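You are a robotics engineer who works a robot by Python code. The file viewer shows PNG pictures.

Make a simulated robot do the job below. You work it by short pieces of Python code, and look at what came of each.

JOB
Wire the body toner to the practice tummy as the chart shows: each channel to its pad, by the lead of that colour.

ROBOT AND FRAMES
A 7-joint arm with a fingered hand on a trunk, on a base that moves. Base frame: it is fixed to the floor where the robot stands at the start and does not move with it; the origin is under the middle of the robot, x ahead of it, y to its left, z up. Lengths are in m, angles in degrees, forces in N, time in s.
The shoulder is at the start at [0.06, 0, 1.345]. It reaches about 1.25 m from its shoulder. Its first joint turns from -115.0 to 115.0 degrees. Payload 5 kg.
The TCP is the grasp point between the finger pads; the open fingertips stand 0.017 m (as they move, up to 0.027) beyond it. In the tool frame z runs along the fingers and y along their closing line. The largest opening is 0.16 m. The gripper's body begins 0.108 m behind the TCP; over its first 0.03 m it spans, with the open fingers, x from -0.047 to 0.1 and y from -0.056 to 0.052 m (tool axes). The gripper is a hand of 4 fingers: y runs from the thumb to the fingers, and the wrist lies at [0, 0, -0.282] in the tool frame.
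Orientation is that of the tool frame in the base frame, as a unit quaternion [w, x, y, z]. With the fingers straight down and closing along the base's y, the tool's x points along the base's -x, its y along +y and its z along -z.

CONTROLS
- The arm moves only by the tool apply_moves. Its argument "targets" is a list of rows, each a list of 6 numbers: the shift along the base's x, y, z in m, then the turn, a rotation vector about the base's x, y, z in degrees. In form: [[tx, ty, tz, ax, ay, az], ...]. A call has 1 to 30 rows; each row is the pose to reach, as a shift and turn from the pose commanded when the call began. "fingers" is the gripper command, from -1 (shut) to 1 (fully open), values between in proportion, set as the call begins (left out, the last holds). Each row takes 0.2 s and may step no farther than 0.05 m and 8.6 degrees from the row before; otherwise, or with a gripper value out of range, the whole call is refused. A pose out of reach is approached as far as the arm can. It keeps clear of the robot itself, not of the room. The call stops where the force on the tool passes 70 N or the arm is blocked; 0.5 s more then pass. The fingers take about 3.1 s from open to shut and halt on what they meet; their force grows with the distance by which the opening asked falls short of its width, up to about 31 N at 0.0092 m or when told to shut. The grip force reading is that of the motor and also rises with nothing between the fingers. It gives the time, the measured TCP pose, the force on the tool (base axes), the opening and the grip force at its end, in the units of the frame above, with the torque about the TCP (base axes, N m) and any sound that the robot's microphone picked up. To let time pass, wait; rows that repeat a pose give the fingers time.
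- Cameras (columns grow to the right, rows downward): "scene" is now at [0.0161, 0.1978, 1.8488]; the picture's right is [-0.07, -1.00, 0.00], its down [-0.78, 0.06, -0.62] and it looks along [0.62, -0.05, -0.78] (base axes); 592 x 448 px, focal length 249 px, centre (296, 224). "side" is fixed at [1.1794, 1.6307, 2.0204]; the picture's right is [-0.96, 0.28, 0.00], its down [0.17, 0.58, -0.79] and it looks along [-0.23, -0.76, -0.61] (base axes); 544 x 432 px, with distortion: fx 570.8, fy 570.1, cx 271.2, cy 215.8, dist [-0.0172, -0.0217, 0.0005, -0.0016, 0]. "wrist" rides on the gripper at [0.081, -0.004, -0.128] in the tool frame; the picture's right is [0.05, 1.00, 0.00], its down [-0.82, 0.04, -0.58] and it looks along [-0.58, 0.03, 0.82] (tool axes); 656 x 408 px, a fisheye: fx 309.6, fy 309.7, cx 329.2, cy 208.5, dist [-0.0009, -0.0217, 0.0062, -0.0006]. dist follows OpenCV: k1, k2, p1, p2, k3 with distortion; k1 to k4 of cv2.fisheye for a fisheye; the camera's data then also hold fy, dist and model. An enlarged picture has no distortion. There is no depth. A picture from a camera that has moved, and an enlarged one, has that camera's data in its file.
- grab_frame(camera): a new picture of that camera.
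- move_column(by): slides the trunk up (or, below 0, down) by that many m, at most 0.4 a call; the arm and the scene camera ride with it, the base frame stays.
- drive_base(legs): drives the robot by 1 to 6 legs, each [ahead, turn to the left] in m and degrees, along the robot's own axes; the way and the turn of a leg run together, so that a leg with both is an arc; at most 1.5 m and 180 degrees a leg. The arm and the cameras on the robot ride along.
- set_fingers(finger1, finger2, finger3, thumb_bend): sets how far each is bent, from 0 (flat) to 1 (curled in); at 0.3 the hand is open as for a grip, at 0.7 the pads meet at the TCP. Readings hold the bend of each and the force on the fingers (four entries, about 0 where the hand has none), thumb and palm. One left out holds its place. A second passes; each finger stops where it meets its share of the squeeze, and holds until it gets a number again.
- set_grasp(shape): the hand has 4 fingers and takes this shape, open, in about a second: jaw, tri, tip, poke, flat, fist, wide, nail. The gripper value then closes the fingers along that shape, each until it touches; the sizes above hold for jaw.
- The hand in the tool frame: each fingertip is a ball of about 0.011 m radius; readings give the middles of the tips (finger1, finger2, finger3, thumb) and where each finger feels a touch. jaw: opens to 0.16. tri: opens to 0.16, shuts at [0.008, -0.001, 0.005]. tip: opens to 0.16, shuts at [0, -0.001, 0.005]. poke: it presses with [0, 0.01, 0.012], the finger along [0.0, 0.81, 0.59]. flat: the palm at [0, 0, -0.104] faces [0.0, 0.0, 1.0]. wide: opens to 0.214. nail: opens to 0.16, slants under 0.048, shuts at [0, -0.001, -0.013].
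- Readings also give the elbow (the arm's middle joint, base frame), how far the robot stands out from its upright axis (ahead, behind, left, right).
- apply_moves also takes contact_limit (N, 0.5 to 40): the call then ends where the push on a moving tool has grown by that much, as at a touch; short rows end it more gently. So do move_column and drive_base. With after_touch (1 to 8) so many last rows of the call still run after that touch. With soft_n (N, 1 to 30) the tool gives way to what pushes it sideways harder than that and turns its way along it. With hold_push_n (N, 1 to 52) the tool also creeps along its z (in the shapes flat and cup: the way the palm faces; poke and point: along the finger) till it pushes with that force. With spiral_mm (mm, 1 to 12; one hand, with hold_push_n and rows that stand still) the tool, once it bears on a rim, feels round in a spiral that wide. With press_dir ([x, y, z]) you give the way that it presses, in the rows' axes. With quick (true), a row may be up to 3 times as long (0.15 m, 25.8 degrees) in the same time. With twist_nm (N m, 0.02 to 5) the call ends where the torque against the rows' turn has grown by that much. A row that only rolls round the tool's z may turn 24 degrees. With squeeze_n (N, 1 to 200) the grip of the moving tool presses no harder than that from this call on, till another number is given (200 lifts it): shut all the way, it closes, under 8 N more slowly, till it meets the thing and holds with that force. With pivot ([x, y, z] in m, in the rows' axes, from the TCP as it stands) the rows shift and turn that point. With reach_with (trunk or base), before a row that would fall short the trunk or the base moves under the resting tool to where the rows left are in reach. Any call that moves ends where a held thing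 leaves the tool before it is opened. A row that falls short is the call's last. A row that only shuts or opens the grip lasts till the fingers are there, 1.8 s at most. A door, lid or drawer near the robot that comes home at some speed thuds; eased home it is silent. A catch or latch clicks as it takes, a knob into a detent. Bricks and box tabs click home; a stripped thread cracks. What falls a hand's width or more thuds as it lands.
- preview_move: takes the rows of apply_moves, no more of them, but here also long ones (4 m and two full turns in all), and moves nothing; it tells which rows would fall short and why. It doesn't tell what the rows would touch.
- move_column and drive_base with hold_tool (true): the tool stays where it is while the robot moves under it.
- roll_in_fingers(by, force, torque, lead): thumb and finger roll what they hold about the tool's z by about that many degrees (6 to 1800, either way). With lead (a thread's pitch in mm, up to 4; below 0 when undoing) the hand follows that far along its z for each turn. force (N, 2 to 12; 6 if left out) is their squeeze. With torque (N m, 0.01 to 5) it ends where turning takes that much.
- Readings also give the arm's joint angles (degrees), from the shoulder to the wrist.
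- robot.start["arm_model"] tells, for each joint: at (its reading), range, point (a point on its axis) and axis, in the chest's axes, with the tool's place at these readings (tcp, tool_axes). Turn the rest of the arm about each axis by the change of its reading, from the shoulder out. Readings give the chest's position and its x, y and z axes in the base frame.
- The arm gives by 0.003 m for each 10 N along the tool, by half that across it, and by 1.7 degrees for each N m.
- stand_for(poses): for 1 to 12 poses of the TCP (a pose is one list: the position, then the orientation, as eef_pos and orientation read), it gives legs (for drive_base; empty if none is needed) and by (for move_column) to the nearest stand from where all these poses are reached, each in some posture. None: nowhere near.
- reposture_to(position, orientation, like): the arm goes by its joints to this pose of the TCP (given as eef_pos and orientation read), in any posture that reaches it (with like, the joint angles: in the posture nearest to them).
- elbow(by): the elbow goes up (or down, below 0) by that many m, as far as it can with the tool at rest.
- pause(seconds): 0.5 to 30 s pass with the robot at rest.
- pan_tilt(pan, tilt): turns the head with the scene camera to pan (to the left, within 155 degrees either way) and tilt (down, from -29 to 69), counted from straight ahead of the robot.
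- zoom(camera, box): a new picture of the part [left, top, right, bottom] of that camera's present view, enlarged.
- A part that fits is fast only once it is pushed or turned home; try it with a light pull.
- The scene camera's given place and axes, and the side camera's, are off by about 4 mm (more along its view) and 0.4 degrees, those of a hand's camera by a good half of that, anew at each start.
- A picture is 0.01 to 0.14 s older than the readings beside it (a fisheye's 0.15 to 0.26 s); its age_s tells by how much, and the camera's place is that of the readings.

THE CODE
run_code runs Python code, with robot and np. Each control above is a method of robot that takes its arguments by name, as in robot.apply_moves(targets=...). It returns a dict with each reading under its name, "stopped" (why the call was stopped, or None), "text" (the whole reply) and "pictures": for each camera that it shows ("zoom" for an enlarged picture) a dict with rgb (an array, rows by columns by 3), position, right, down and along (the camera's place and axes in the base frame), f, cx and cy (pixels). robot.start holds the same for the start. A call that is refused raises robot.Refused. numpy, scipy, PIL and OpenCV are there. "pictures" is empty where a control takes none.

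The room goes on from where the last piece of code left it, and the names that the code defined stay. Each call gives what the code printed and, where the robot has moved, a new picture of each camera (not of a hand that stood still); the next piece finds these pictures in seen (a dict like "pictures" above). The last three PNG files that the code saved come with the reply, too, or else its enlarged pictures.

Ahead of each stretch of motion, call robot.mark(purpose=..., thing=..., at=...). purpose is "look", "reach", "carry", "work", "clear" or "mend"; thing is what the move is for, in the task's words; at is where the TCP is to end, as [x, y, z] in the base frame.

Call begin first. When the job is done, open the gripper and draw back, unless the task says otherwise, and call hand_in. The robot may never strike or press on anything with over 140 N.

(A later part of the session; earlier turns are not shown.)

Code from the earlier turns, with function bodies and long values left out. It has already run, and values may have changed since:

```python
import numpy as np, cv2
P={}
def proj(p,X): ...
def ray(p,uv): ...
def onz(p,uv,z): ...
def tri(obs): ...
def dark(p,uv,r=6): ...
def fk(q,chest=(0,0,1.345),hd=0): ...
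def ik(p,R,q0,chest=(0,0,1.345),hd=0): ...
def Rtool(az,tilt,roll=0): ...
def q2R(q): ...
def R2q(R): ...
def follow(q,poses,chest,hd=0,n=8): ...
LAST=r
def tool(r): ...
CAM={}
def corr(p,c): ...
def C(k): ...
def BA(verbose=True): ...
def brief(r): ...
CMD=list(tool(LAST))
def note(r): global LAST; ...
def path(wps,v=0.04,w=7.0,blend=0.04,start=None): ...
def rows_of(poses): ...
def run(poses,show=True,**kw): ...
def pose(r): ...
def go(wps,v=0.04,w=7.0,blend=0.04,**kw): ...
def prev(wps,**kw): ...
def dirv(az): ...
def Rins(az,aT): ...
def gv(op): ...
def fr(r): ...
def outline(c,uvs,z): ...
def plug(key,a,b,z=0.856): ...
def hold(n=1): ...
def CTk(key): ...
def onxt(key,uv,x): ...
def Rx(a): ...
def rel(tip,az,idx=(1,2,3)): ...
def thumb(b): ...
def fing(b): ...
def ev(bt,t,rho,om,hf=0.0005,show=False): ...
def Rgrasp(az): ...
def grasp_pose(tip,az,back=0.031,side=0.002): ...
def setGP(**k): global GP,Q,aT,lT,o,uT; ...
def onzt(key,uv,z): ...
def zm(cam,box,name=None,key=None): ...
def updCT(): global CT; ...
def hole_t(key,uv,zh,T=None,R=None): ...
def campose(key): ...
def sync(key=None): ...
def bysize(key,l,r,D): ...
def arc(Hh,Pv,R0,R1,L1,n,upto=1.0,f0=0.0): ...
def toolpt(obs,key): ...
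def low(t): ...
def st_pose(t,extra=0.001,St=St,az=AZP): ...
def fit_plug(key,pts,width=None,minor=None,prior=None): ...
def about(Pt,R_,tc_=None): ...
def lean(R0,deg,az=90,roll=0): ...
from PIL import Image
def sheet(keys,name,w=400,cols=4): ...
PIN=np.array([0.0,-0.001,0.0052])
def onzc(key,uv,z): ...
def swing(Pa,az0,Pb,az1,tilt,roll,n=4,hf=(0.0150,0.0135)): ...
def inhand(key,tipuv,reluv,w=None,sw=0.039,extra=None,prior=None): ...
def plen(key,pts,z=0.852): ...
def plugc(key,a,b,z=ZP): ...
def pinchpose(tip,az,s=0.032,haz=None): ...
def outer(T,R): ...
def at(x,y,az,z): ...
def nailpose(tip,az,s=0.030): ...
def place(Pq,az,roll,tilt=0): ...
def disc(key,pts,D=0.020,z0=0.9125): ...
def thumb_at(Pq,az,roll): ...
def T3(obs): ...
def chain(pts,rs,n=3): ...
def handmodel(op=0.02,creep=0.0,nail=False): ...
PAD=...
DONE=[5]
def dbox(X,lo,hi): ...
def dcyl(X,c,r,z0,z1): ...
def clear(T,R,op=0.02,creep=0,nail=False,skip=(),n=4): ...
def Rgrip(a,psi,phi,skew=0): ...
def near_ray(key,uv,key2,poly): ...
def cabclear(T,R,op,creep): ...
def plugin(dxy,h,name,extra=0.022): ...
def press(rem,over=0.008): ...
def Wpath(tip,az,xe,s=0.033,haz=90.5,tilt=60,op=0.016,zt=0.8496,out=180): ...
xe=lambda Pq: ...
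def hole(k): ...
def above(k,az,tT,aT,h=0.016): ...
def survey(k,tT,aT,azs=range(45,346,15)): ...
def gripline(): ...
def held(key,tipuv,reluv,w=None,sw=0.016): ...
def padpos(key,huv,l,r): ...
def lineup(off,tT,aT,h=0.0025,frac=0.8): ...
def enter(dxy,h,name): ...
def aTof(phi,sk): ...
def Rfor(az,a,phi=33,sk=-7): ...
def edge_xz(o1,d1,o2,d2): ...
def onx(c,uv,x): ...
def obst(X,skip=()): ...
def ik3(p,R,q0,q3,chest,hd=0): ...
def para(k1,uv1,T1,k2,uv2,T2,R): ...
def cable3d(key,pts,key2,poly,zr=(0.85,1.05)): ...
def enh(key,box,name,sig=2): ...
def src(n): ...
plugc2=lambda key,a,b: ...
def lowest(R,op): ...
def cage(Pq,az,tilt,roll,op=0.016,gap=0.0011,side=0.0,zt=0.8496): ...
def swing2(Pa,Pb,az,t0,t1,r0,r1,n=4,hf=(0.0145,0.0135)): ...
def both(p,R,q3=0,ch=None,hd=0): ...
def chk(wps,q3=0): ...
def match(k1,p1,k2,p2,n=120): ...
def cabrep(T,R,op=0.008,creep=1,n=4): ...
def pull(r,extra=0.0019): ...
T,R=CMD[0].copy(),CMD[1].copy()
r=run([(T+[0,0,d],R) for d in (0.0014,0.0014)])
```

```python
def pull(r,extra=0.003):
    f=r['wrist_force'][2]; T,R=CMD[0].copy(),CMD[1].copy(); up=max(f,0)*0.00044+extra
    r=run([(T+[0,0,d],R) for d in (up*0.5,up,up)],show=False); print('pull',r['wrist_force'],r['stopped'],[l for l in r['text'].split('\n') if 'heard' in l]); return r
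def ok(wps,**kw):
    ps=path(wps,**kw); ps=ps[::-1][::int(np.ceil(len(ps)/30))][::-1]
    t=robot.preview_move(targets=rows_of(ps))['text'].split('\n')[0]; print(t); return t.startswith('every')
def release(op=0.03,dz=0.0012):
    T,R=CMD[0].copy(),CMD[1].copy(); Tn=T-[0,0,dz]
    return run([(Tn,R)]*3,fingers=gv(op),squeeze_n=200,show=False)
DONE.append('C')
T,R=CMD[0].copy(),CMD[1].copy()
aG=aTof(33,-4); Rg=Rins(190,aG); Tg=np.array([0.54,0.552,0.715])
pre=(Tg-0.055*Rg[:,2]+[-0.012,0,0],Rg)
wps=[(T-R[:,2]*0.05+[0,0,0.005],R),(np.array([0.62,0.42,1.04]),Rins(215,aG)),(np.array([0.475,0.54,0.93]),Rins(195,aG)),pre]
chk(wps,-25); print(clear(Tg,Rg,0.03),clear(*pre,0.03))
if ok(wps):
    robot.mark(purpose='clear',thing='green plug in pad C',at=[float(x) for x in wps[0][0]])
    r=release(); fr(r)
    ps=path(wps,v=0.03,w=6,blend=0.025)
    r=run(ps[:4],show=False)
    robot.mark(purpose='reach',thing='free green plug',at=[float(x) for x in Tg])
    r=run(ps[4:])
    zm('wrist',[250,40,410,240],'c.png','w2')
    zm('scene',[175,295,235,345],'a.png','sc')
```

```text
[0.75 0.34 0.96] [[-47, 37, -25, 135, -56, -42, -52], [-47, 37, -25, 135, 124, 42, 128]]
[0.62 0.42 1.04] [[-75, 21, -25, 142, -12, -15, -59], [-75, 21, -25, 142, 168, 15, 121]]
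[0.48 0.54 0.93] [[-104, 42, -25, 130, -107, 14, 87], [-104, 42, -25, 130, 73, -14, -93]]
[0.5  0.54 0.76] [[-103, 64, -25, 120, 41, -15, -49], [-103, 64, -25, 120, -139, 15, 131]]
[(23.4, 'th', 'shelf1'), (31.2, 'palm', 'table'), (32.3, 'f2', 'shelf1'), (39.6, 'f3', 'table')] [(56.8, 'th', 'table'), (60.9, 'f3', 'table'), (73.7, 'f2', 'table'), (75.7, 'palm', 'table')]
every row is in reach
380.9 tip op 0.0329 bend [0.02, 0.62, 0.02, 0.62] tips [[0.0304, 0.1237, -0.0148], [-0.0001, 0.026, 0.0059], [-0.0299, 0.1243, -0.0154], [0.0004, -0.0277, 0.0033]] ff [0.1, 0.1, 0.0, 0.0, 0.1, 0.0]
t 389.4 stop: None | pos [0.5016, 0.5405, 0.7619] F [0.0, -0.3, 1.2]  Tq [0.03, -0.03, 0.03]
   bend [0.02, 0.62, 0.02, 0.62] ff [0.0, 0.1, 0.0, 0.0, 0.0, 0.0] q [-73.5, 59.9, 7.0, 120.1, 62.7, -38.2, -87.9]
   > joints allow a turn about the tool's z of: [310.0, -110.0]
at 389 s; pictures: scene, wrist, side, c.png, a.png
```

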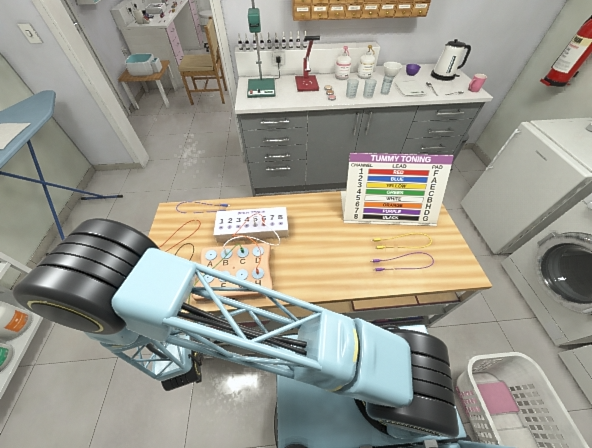

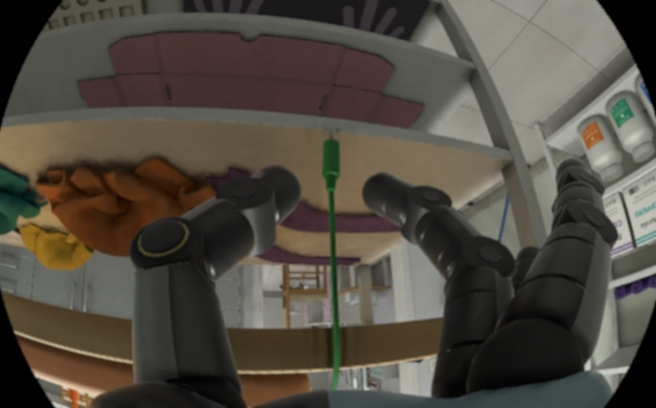

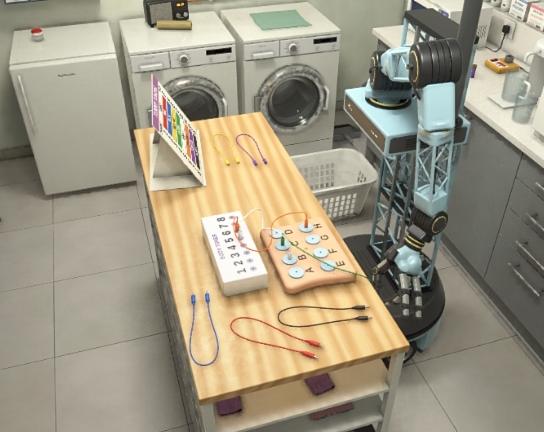

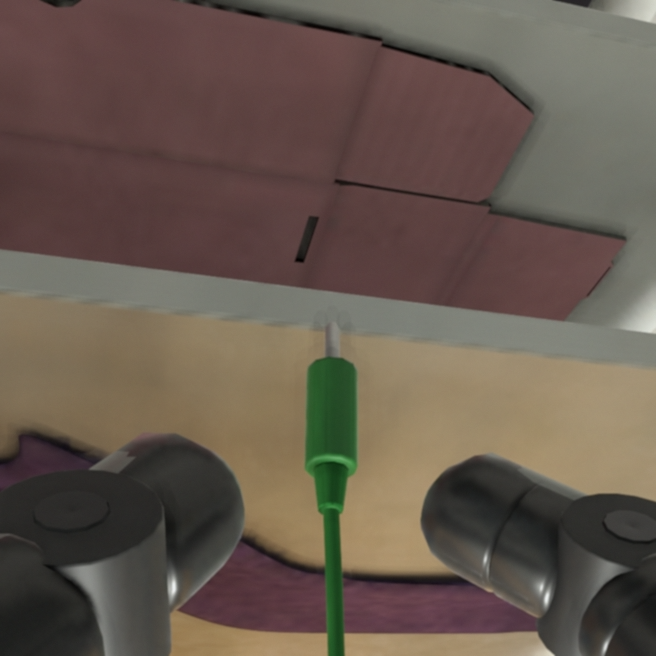

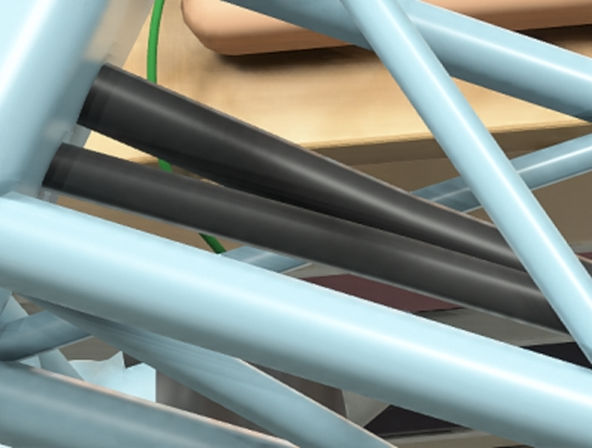

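```python
T,R=CMD; Tm,Rm_=tool(LAST); print((Tm-T)*1e3, LAST['chest position'])
a=T3([('w2',(331,511)),('sc',(253,293))])
t_,a_=fit_plug('w2',{0:(333,313),0.040:(331,465),0.050:(331,511)},width=(0.027,50))
print('tip',T+R@t_,'axis',R@a_,'relief',T+R@(t_-0.05*a_))
Image.fromarray(P['w2']['rgb'][290:540,270:400]).resize((520,1000),Image.BICUBIC).save('c.png')
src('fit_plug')
```

```text
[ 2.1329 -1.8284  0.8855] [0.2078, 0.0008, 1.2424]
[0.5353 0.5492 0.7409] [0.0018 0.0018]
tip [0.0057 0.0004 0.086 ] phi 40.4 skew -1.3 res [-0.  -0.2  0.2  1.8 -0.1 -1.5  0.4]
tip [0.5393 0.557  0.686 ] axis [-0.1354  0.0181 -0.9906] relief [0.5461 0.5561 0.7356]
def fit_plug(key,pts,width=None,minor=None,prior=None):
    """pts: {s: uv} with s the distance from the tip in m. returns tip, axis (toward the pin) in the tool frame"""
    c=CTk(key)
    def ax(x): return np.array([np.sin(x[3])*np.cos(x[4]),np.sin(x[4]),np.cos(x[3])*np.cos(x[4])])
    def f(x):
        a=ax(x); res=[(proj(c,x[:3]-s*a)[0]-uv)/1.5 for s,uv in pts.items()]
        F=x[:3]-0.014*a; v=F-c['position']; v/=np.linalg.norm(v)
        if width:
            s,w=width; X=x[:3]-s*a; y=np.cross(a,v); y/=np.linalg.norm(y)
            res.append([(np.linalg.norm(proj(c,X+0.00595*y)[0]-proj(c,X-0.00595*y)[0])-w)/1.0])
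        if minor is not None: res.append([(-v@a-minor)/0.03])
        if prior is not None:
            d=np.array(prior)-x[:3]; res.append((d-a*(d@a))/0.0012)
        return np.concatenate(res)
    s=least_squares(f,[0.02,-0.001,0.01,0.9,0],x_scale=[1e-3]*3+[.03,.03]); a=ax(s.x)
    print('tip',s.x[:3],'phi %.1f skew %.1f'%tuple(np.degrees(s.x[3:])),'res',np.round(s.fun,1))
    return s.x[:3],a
at 389 s; pictures: c.png
```

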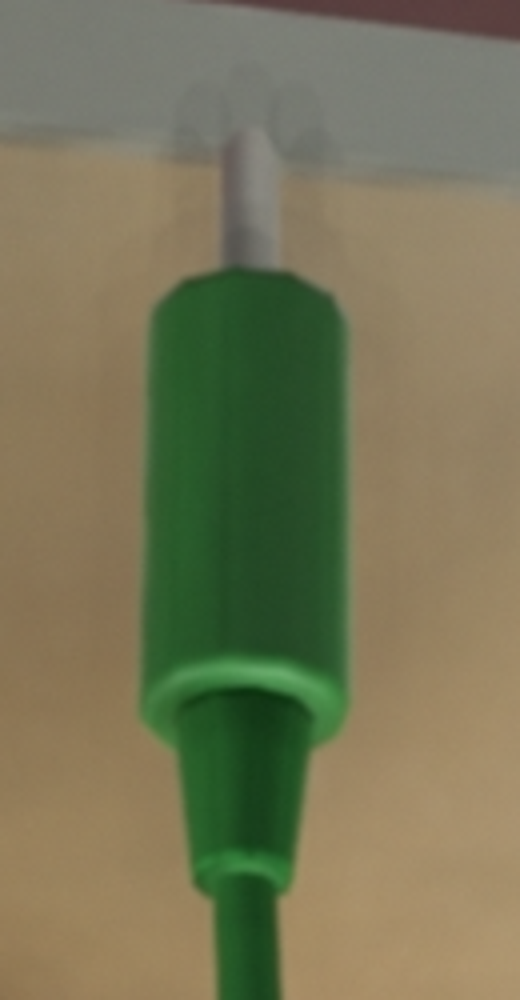

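```python
t_,a_=fit_plug('w2',{0:(333,321),0.040:(331,468),0.050:(331,510)},width=(0.027,50.5))
print('tip',T+R@t_,'axis',R@a_,'relief',T+R@(t_-0.05*a_))
t_,a_=fit_plug('w2',{0:(333,321),0.040:(331,468),0.050:(331,510)},width=(0.027,50.5),minor=-0.62)
print('tip',T+R@t_,'axis',R@a_,'relief',T+R@(t_-0.05*a_))
zm('scene',[175,295,235,345],None,'sc2'); print(P['sc']['position'],P['sc2']['position'])
print(T3([('w2',(331,468)),('sc',(259,300))]))
zm('side',[345,255,405,315],'b.png','dz')
```

```text
tip [ 0.0119 -0.0001  0.0642] phi 93.5 skew -2.6 res [-0.  -0.7  0.1  3.4 -0.1 -2.6 -0.6]
tip [0.5229 0.5518 0.7009] axis [-0.846  -0.2006 -0.4941] relief [0.5652 0.5618 0.7256]
tip [0.0048 0.0004 0.0822] phi 32.0 skew -0.9 res [-0.   0.5  0.2  0.3 -0.1 -0.8  1.5  1.7]
tip [0.5381 0.5565 0.6897] axis [ 0.0059  0.0571 -0.9984] relief [0.5378 0.5536 0.7396]
[0.2245 0.1976 1.7459] [0.2245 0.1976 1.7459]
[0.5353 0.5498 0.7305] [0.0018 0.0018]
[0.5353 0.5498 0.7305]
at 389 s; pictures: b.png
```

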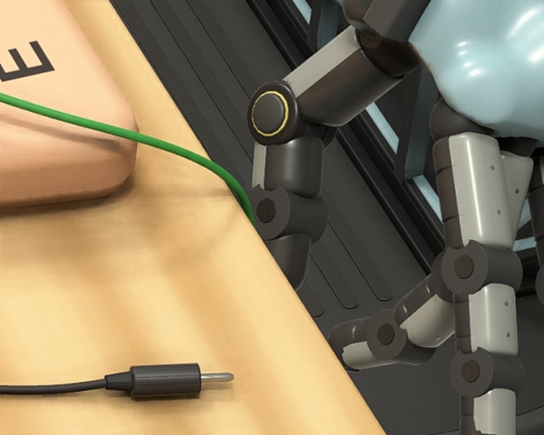

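```python
P['wpre']=P['w2']; CAM['wpre']='wrist'; Tpre,Rpre=CMD[0].copy(),CMD[1].copy()
a=np.array([0,0.04,-1.]); a/=np.linalg.norm(a)
Rg=Rfor(190,a,32,-5); Pg=np.array([0.536,0.5533,0.7236]); Tg=Pg-Rg@PIN
print(clear(Tg,Rg,0.03))
r=go([(Tg,Rg)],v=0.014,fingers=gv(0.024)); fr(r)
zm('wrist',[260,90,400,250],'c.png','w2')
```

```text
[(35.1, 'palm', 'table'), (36.5, 'th', 'shelf1'), (39.0, 'f3', 'table'), (42.7, 'th', 'table')]
t 390.8 stop: None | pos [0.5339, 0.5503, 0.7275] F [-0.2, 0.4, -0.2]  Tq [-0.01, 0.02, 0.02]
   bend [0.03, 0.64, 0.02, 0.64] ff [0.0, 0.0, 0.1, 0.0, 0.0, 0.0] q [-69.1, 63.9, 7.0, 117.0, 53.0, -38.4, -82.5]
   > joints allow a turn about the tool's z of: [280.0, -130.0]
390.8 tip op 0.0239 bend [0.03, 0.64, 0.02, 0.64] tips [[0.0298, 0.1207, -0.0117], [0.0001, 0.0221, 0.0065], [-0.0299, 0.1243, -0.0154], [0.0003, -0.0237, 0.0043]] ff [0.0, 0.0, 0.1, 0.0, 0.0, 0.0]
at 391 s; pictures: scene, wrist, side, c.png
```

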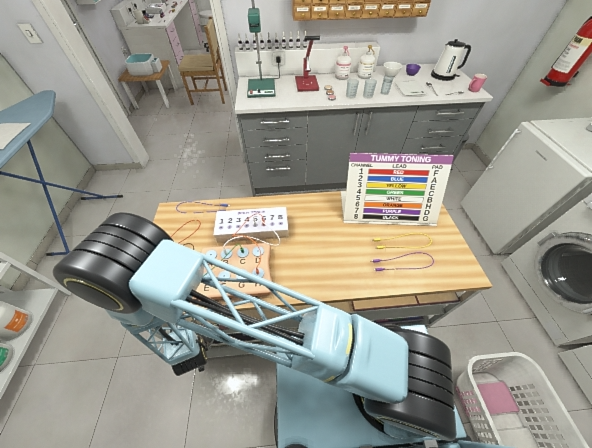

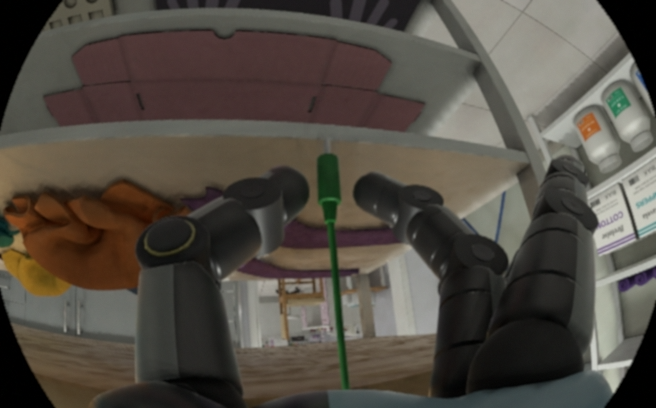

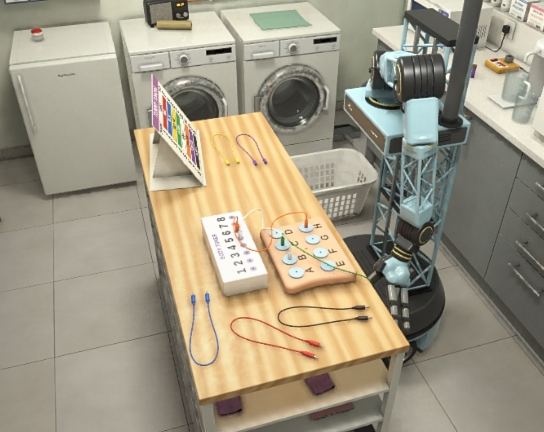

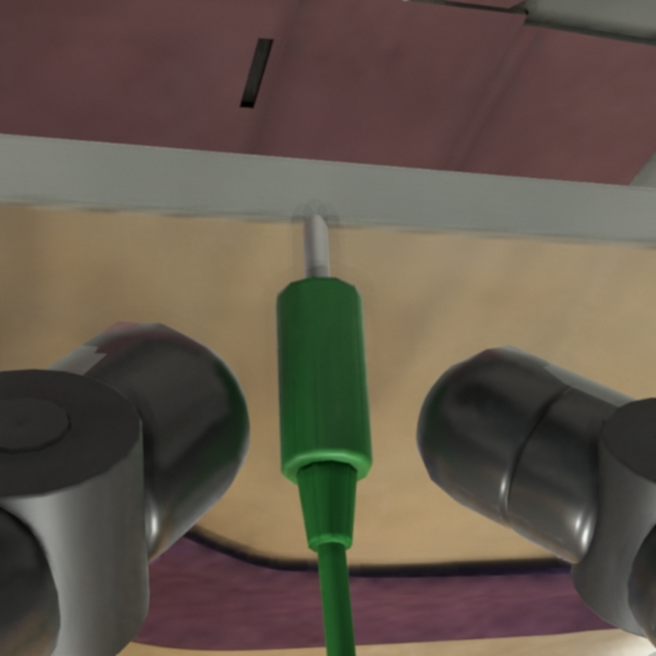

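```python
def camc(key,T,R):
    c=CTk(key); q=dict(c); q['position']=T+R@c['position']
    for k in ('right','down','along'): q[k]=R@c[k]
    return q
def two(k1,T1,R1,u1,k2,u2):
    T,R=CMD; X,e=tri([(camc(k1,T1,R1),u1),(camc(k2,T,R),u2)]); return R.T@(X-T),e
def relp(tT,aT):
    s=(tT-PIN)@aT; d=tT-s*aT-PIN; n=np.array([aT[2],0,-aT[0]])
    print('phi %.1f skew %.1f s %.1f y %.1f n %.1f'%(np.degrees(np.arctan2(aT[0],aT[2])),np.degrees(np.arcsin(aT[1])),s*1e3,d[1]*1e3,d@n*1e3))
A_,e1=two('wpre',Tpre,Rpre,(333,321),'w2',(316,212)); B_,e2=two('wpre',Tpre,Rpre,(331,510),'w2',(330,542))
print(A_,B_,np.linalg.norm(A_-B_),e1,e2); relp(A_,(A_-B_)/np.linalg.norm(A_-B_))
inhand('w2',(316,212),(330,542),w=88,sw=0.030)
```

```text
[ 0.0114 -0.003   0.0475] [-0.0117  0.0006 -0.0054] 0.05786774631951517 [0.0002, 0.0002] [0.0004, 0.0004]
phi 23.6 skew -3.5 s 43.4 y 0.7 n -6.5
tip [ 0.0159 -0.0032  0.036 ] phi 34.0 skew -3.9 res [-0.  0.  0.  0. -0.]
s 34.5  off: y 0.1, toward the camera side -4.0 mm
at 391 s; pictures: none, as the robot has not moved
```

```python
def widths(key,rows,x0=240,x1=420):
    im=P[key]['rgb'].astype(float); out=[]
    for row in rows:
        L=im[row-4:row+5,x0:x1].mean(0); L=cv2.GaussianBlur(L[None],(0,0),1.0)[0]; g=np.linalg.norm(np.gradient(L,axis=0),axis=1)
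        from scipy.signal import find_peaks
        pk=find_peaks(g,height=g.max()*0.25,distance=6)[0]
        sub=[x0+p+0.5*(g[p-1]-g[p+1])/(g[p-1]-2*g[p]+g[p+1]) for p in pk]
        print(row,np.round(sub,1),np.round(g[pk]))
widths('w2',(305,330,380,430,455),255,400)
im=P['w2']['rgb'].astype(int)
for row in (330,380,430,460):
    g=(im[row,250:400,1]-im[row,250:400,0]); idx=np.where(g>25)[0]; print(row,idx.max()-idx.min())
```

```text
305 [276.1 360.5] [26. 19.]
330 [276.7 362. ] [25. 21.]
380 [278.  365.5] [28. 23.]
430 [279.5 369.8] [29. 32.]
455 [280.3 371.4] [29. 31.]
330 75
380 80
430 86
460 89
at 391 s; pictures: none, as the robot has not moved
```

```python
T,R=CMD[0].copy(),CMD[1].copy(); n=np.array([np.cos(np.radians(34)),0,-np.sin(np.radians(34))])
T2=T-R@n*0.0017
r=run([(T2,R)]*5,fingers=-1,squeeze_n=22); fr(r); print(r['touch'])
zm('wrist',[260,90,400,250],'c.png','w2')
```

```text
t 392.3 stop: None | pos [0.5357, 0.5513, 0.728] F [-0.1, 0.8, -1.0] [0.08, -0.07, 0.26] Tq [-0.03, 0.0, -0.01]
   bend [0.12, 0.7, 0.1, 0.68] ff [0.0, 18.9, 0.0, 0.0, 19.2, 0.0] q [-69.0, 63.9, 7.0, 116.9, 53.0, -38.3, -82.7]
   > touch: [-, [0.0007, 0.005, 0.004], -, [0.0018, -0.0057, 0.0043]]
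   > joints allow a turn about the tool's z of: [280.0, -130.0]
392.3 tip op 0.0084 bend [0.12, 0.7, 0.1, 0.68] tips [[0.0298, 0.1118, -0.004], [0.0009, 0.0122, 0.0063], [-0.0299, 0.1156, -0.0079], [0.0001, -0.016, 0.0029]] ff [0.0, 18.9, 0.0, 0.0, 19.2, 0.0]
[None, [0.0007, 0.005, 0.004], None, [0.0018, -0.0057, 0.0043]]
at 392 s; pictures: scene, wrist, side, c.png
```

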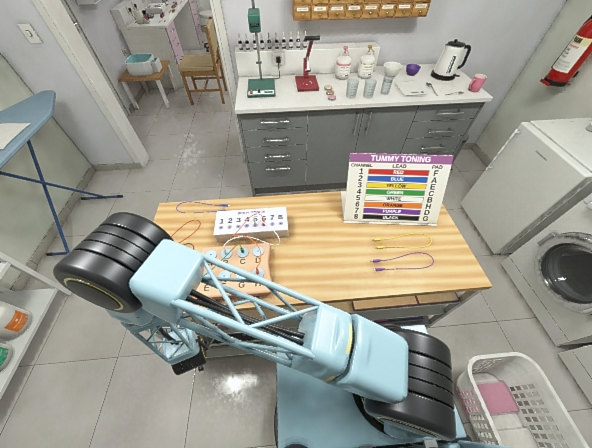

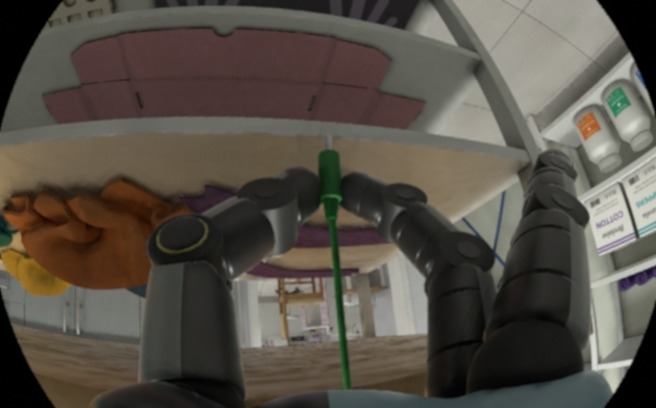

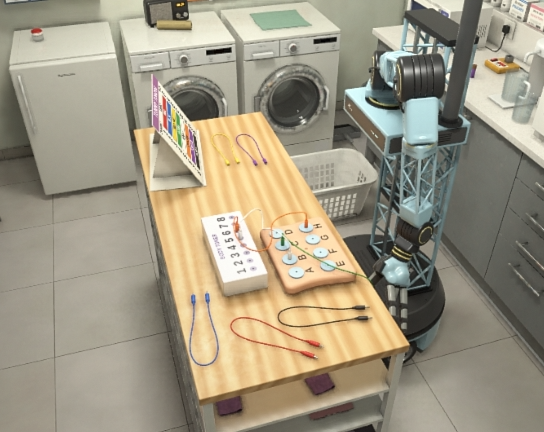

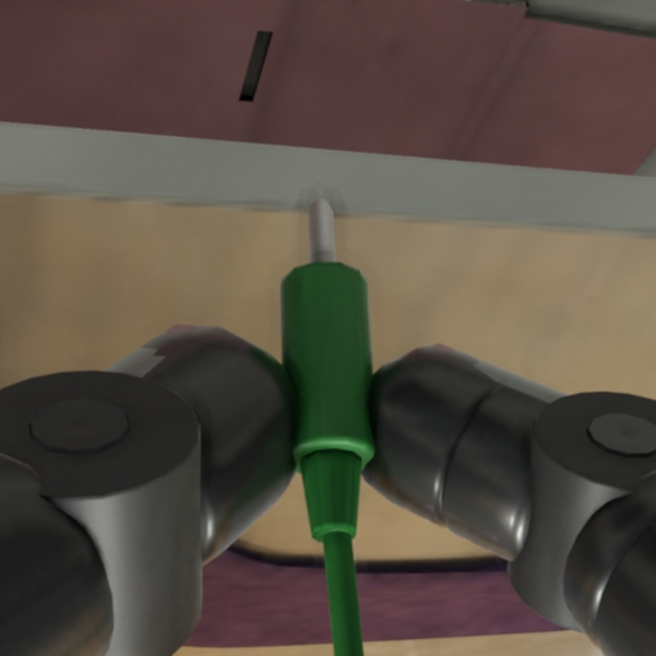

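```python
tT,aT=held('w2',(320,198),(333,533),w=86,sw=0.018)
T,R=CMD[0].copy(),CMD[1].copy()
aI=aTof(35,-3)
h4=above(4,90,tT,aI,0.012); h4=(h4[0]+[0.024,0.032,0],h4[1])
wps=[(np.array([0.505,0.545,0.80]),Rins(186,aI)),(np.array([0.515,0.545,0.96]),Rins(176,aI)),(np.array([0.64,0.58,1.05]),Rins(150,aI)),(np.array([0.82,0.54,1.07]),Rins(110,aI)),(h4[0]+[0,0.03,0.05],Rins(92,aI)),h4]
chk(wps,7); ok(wps)
for w_ in wps: print(clear(*w_,0.008,1,n=2), np.linalg.norm(w_[0][:2]-PAD['C']))
```

```text
tip [ 0.0193 -0.0028  0.0328] phi 32.4 skew -3.6 s 33.9 res [0.6 1.6] G [ 0.0016 -0.0004  0.0039]
[0.5  0.55 0.8 ] [[-75, 56, 7, 120, -106, 39, 85], [-75, 56, 7, 120, 74, -39, -95]]
[0.52 0.55 0.96] [[-75, 39, 7, 121, -76, 40, 62], [-75, 39, 7, 121, 104, -40, -118]]
[0.64 0.58 1.05] [[-66, 39, 7, 100, -50, 56, 44], [-66, 39, 7, 100, 130, -56, -136]]
[0.82 0.54 1.07] [[-51, 53, 7, 70, -36, 80, 49], [-51, 53, 7, 70, 144, -80, -131]]
[0.91 0.42 1.01] [[-39, 58, 7, 66, -34, 81, 55], [-39, 58, 7, 66, 146, -81, -125]]
[0.91 0.39 0.96] [[-38, 60, 7, 70, -35, 76, 58], [-38, 60, 7, 70, 145, -76, -122]]
every row is in reach
[(28.0, 'f3', 'table'), (42.9, 'th', 'table')] 0.3167338314736839
[(94.4, 'th', 'tummy'), (95.9, 'f2', 'tummy')] 0.30846121312087194
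[(141.4, 'th', 'tummy'), (144.8, 'th', 'pads')] 0.2467596401359022
[(142.7, 'th', 'plugB'), (147.4, 'f2', 'toner')] 0.17817497018380557
[(74.3, 'f1', 'toner'), (81.5, 'th', 'toner')] 0.15303029741158894
[(28.8, 'f1', 'toner'), (31.5, 'th', 'toner')] 0.14557927484202265
at 392 s; pictures: scene, wrist, side
```

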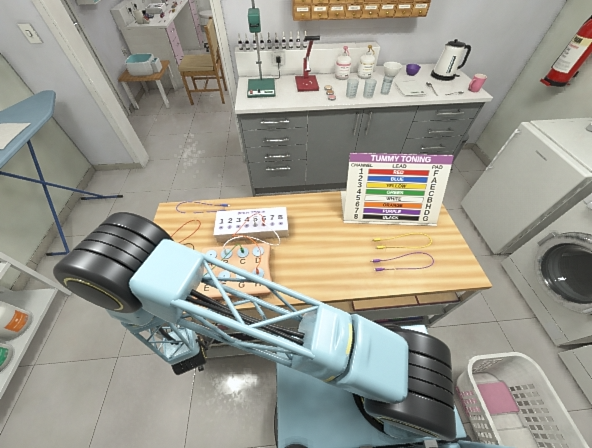

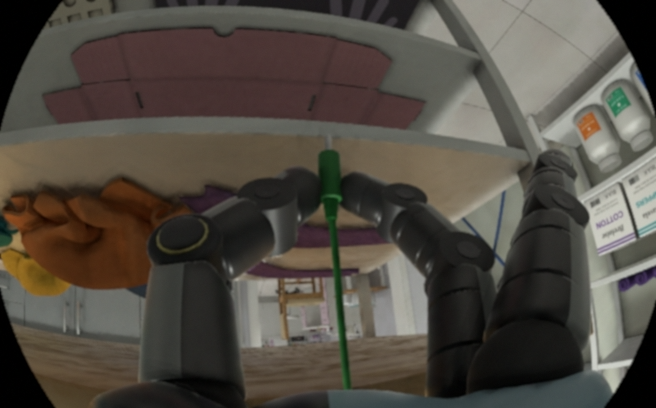

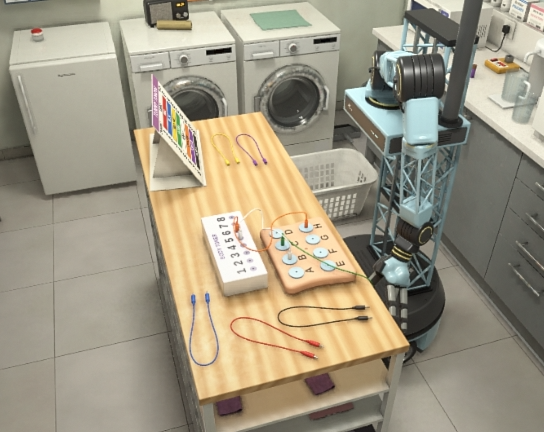

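```python
robot.mark(purpose='carry',thing='green plug to socket 4',at=[float(x) for x in above(4,90,tT,aI,0.003)[0]])
w5=(h4[0]+[0,0.012,0.022],h4[1])
r=go(wps[:5]+[w5],v=0.033,w=6,blend=0.04); fr(r)
zm('wrist',[230,40,430,260],'c.png','w2')
zm('scene',[190,190,300,300],'a.png','sc')
zm('side',[205,185,335,305],'b.png','dt')
```

```text
t 398.2 stop: None | pos [0.9148, 0.4002, 0.9854] F [-0.4, 1.0, -0.9]  Tq [-0.02, 0.01, 0.0]
   bend [0.25, 0.69, 0.27, 0.68] ff [0.0, 19.1, 0.1, 0.0, 19.3, 0.0] q [-36.8, 59.4, 9.6, 68.5, 143.4, -78.9, -121.9]
   > touch: [-, [0.0008, 0.0052, 0.0035], -, [0.0011, -0.0055, 0.0033]]
   > joints allow a turn about the tool's z of: [300.0, -60.0]
398.2 tip op 0.0081 bend [0.25, 0.69, 0.27, 0.68] tips [[0.03, 0.0956, 0.0034], [0.0009, 0.0122, 0.0063], [-0.0308, 0.0953, 0.004], [0.0001, -0.016, 0.0029]] ff [0.0, 19.1, 0.1, 0.0, 19.3, 0.0]
at 398 s; pictures: scene, wrist, side, c.png, a.png, b.png
```

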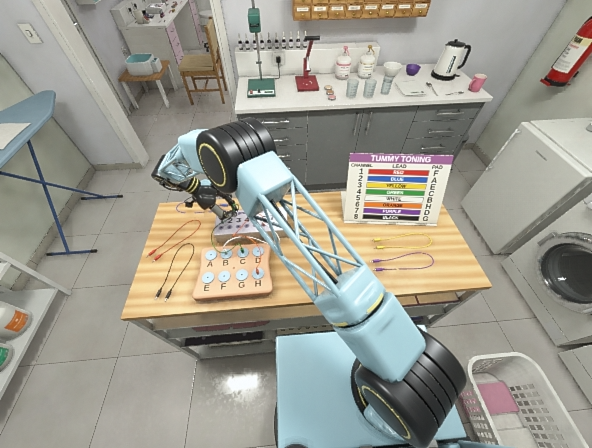

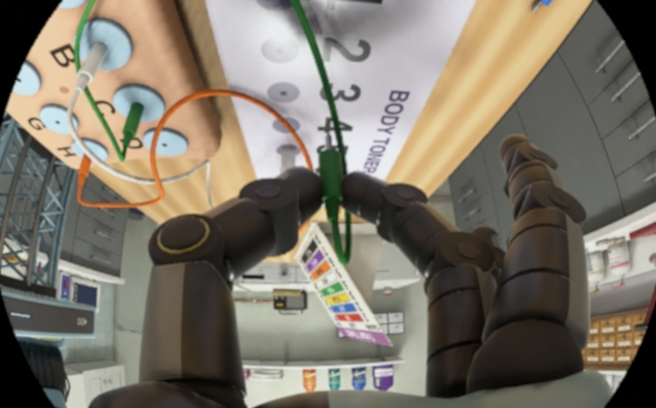

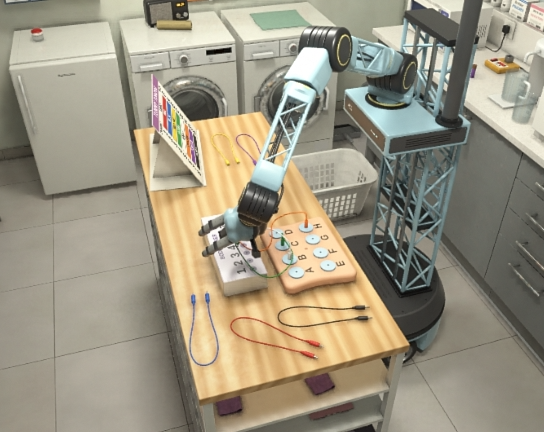

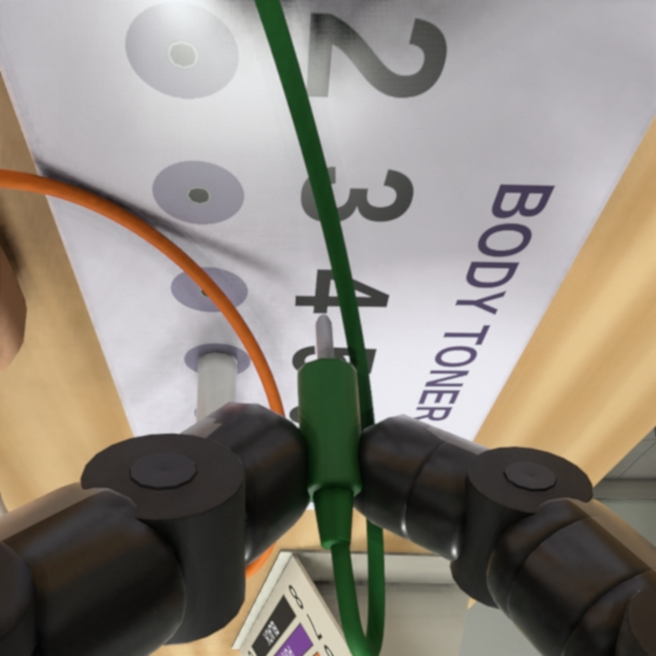

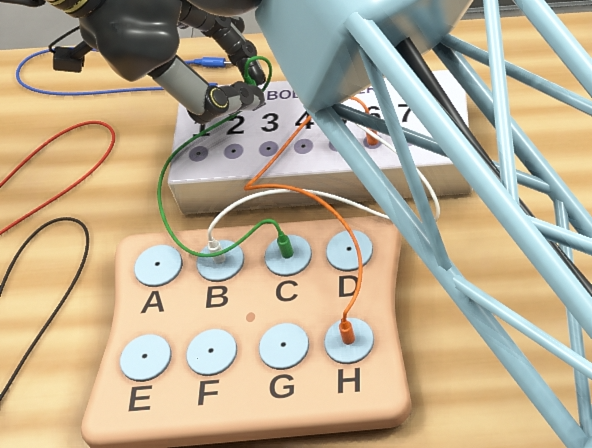

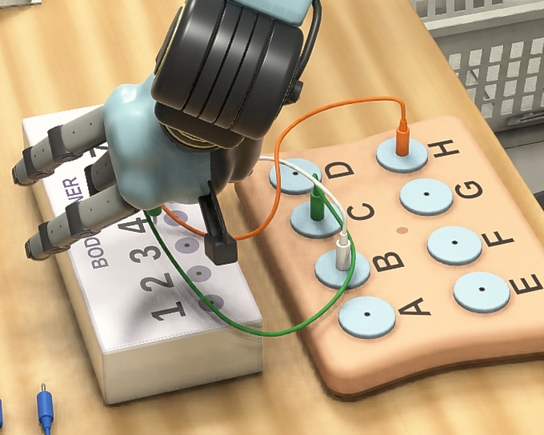

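```python
tT,aT=held('w2',(324,315),(336,546),w=59.5,sw=0.018)
T,R=CMD
c3,e=disc('w2',[(152,190),(244,196),(196,161),(200,224)]); print(c3,e,onzc('w2',(199,195),0.9132),hole(3))
c2,e=disc('w2',[(125,48),(239,53),(185,98)]); print(c2,e,onzc('w2',(183,53),0.9132),hole(2))
print(onzc('w2',(208,291),0.9132),hole(4))
print('tip',T+R@tT,R@aT)
```

```text
tip [ 0.02   -0.0024  0.0314] phi 33.6 skew -4.2 s 34.3 res [0.2 0.6] G [ 0.0012 -0.0001  0.0028]
[0.8852 0.3967 0.9141] [ 0.1  0.1 -0.1 -0.1] [0.8852 0.3954 0.9132] [0.8875 0.3925 0.9132]
[0.885  0.4346 0.9161] [ 0.  0. -0.] [0.8848 0.4319 0.9132] [0.8871 0.4286 0.9132]
[0.8851 0.3592 0.9132] [0.8878 0.3565 0.9132]
tip [0.9121 0.4018 0.9479] [-0.0205 -0.0254 -0.9995]
at 398 s; pictures: none, as the robot has not moved
```

```python
H4=np.array([0.8853,0.3595,0.9135])
R2=Rins(90,aT)
w1=(H4+[0.02,0.027,0.0035]-R2@tT,R2); w2=(H4+[0,0,0.0032]-R2@tT,R2)
r=go([w1,w2],v=0.009,w=3,blend=0.004,squeeze_n=24)
zm('wrist',[270,80,390,240],'c.png','w2')
zm('wrist',[295,100,360,165],'b.png','w3')
zm('scene',[215,195,285,265],'a.png','sc')
```

```text
t 400.4 stop: None | pos [0.8876, 0.3576, 0.9539] F [-0.1, 0.0, -0.7]  Tq [0.0, -0.06, -0.03]
   bend [0.26, 0.69, 0.27, 0.68] ff [0.0, 21.2, 0.0, 0.0, 21.5, 0.0] q [-35.4, 55.6, 8.9, 81.1, 141.8, -69.0, -117.4]
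   > touch: [-, [0.0004, 0.0052, 0.0039], -, [0.001, -0.0061, 0.0026]]
   > joints allow a turn about the tool's z of: [300.0, -60.0]
at 400 s; pictures: scene, wrist, side, c.png, b.png, a.png
```

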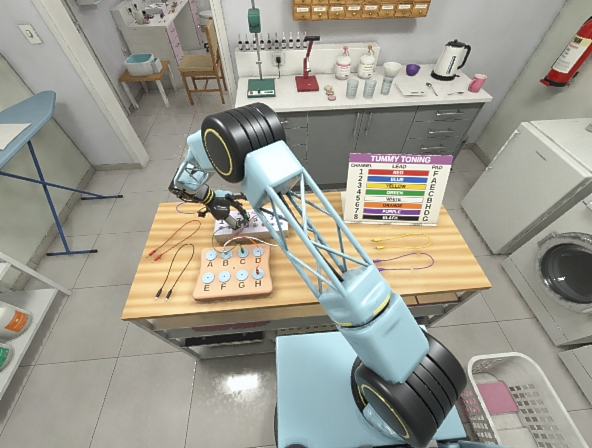

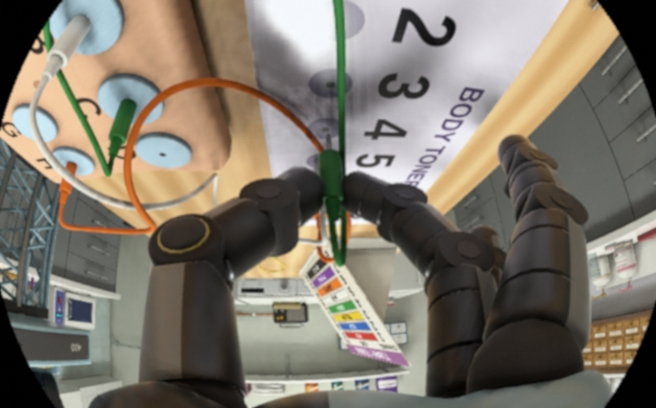

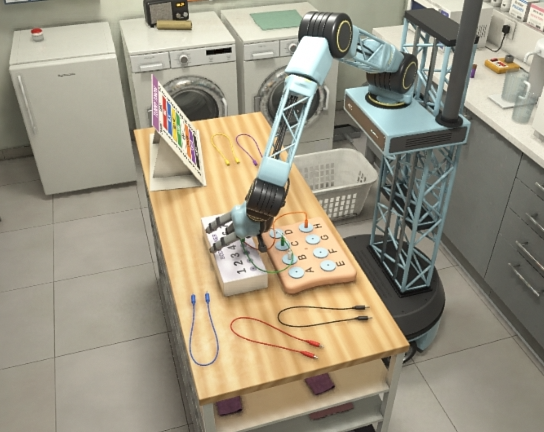

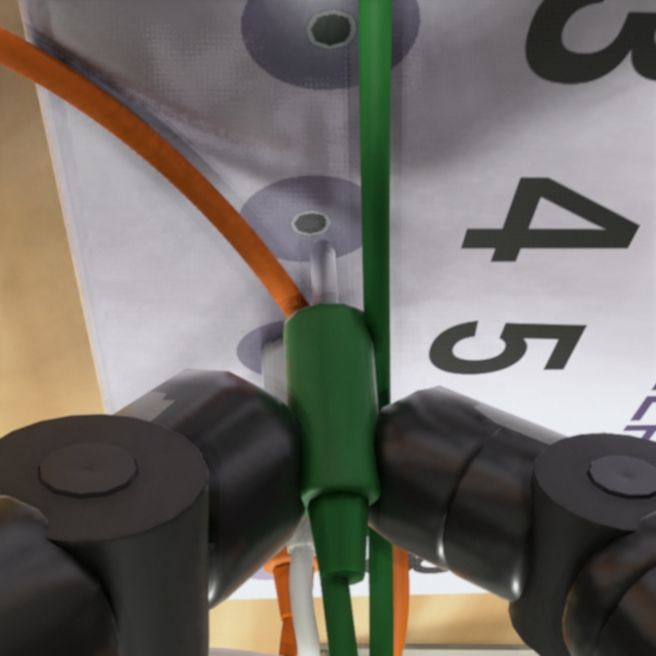

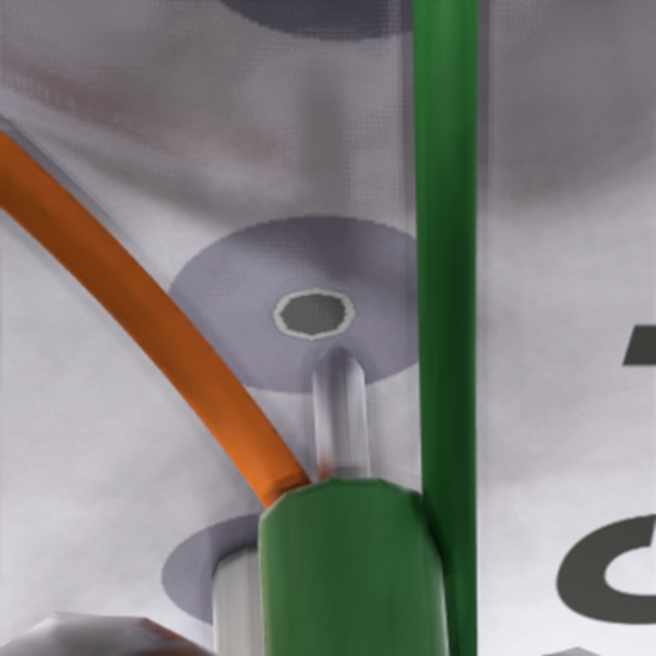

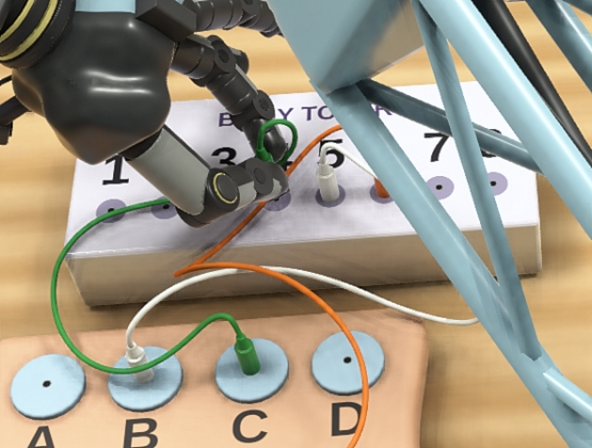

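```python
tT,aT=held('w2',(324,240),(345,580),w=86,sw=0.018)
T,R=CMD; tw=T+R@tT
c4,e=disc('w3',[(335,215),(310,392),(172,290),(230,232),(412,236),(410,367),(255,385)]); print(c4,e)
for z in (0.9125,0.9135,0.9145): print(z,(tw-onzc('w3',(314,313),z))*1e3)
print((tw-c4)*1e3, R@aT)
print(np.linalg.norm(onzc('w2',(311,222),0.9135)-onzc('w2',(332,29),0.9135)))
enh('w3',(230,150,430,400),'b.png',1.5)
```

```text
tip [ 0.0199 -0.0023  0.0316] phi 34.2 skew -4.7 s 34.7 res [0.5 1.6] G [ 0.0008 -0.0005  0.0026]
[0.8838 0.3592 0.9132] [ 0.01  0.07 -0.08  0.13 -0.1   0.04 -0.08]
0.9125 [1.5583 1.7415 4.1159]
0.9135 [1.7106 0.3503 3.1159]
0.9145 [ 1.8629 -1.0409  2.1159]
[1.7047 0.1617 3.3874] [-0.0092  0.0094 -0.9999]
0.03606686437925981
at 400 s; pictures: b.png
```

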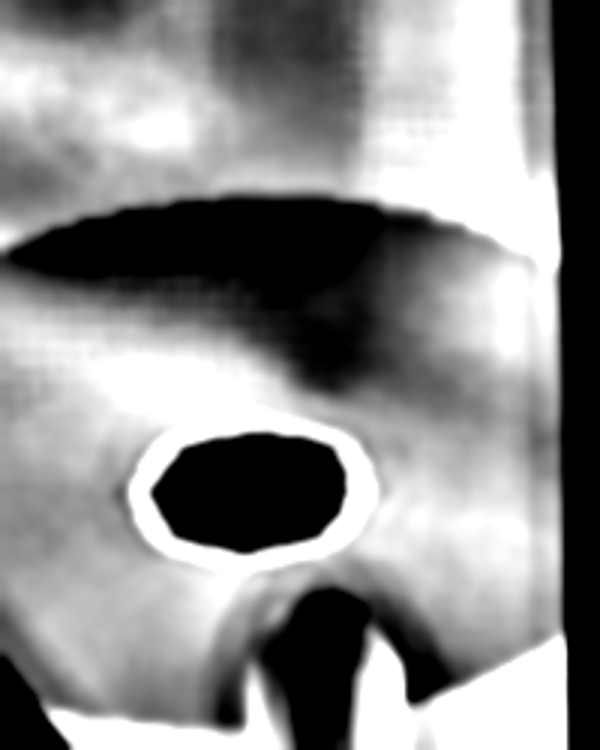

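```python
r,dep=enter([-0.0017,-0.0002],0.0032,'green plug into socket 4')
zm('wrist',[270,80,390,240],'c.png','w2')
```

```text
t 401.7 stop: None | pos [0.8865, 0.3585, 0.9466] F [1.3, 0.1, 0.0]  Tq [-0.02, -0.04, 0.0]
   bend [0.26, 0.69, 0.27, 0.68] ff [0.0, 21.8, 0.0, 0.0, 21.0, 0.1] q [-35.4, 56.1, 8.9, 81.2, 141.6, -68.6, -116.9]
   > touch: [-, [0.0015, 0.0057, 0.004], -, [0.0016, -0.0062, 0.0028]]
   > joints allow a turn about the tool's z of: [300.0, -60.0]
depth 4.0 mm [0.0, 21.8, 0.0, 0.0, 21.0, 0.1]
at 402 s; pictures: scene, wrist, side, c.png
```

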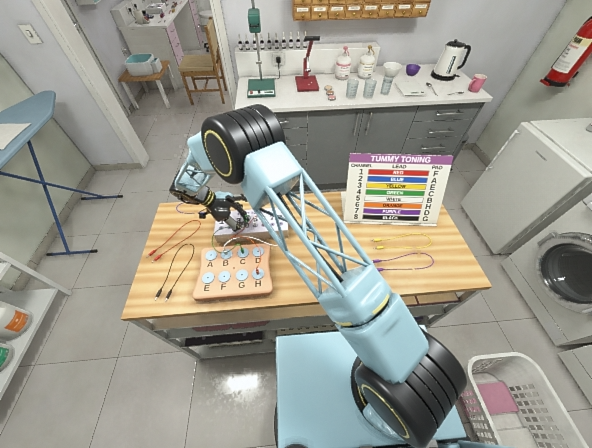

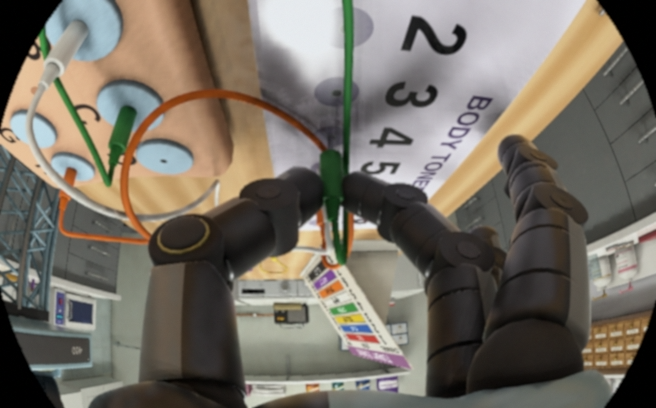

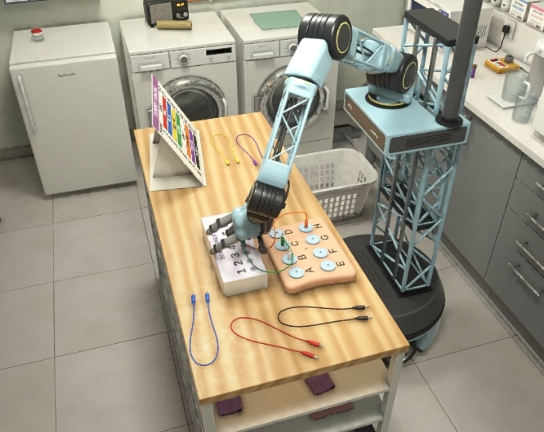

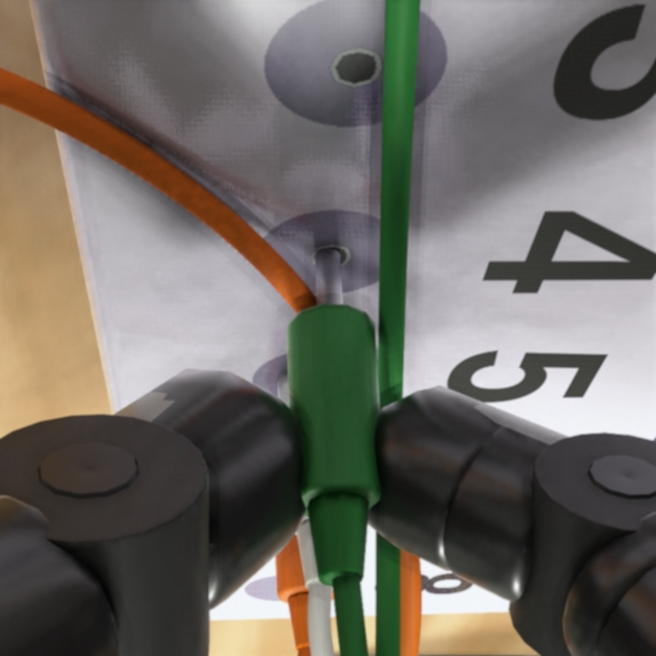

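```python
T,R=CMD; H=onzc('w2',(331,256),0.9135); print(H)
for uv in ((303,301),(285,278),(255,240),(215,195),(150,147),(60,100)):
    print(uv,[np.round((onzc('w2',uv,0.9135+h)-H)*1e3,1).tolist() for h in (0.002,0.005,0.008,0.012)])
zm('wrist',[295,110,360,175],'c.png','w3')
zm('scene',[228,208,262,242],'a.png','sc')
zm('side',[215,215,275,275],'b.png','dz')
```

```text
[0.8844 0.3614 0.9135]
(303, 301) [[-3.3, -8.3, 2.0], [-3.8, -3.5, 5.0], [-4.2, 1.3, 8.0], [-4.9, 7.7, 12.0]]
(285, 278) [[-6.2, -2.5, 2.0], [-6.6, 2.1, 5.0], [-7.0, 6.7, 8.0], [-7.5, 12.8, 12.0]]
(255, 240) [[-10.7, 6.3, 2.0], [-10.9, 10.6, 5.0], [-11.1, 14.9, 8.0], [-11.4, 20.7, 12.0]]
(215, 195) [[-15.9, 15.6, 2.0], [-16.0, 19.6, 5.0], [-16.0, 23.6, 8.0], [-16.1, 28.9, 12.0]]
(150, 147) [[-23.4, 24.2, 2.0], [-23.3, 27.9, 5.0], [-23.1, 31.6, 8.0], [-22.8, 36.6, 12.0]]
(60, 100) [[-32.8, 31.6, 2.0], [-32.3, 35.1, 5.0], [-31.8, 38.6, 8.0], [-31.2, 43.2, 12.0]]
at 402 s; pictures: c.png, a.png, b.png
```

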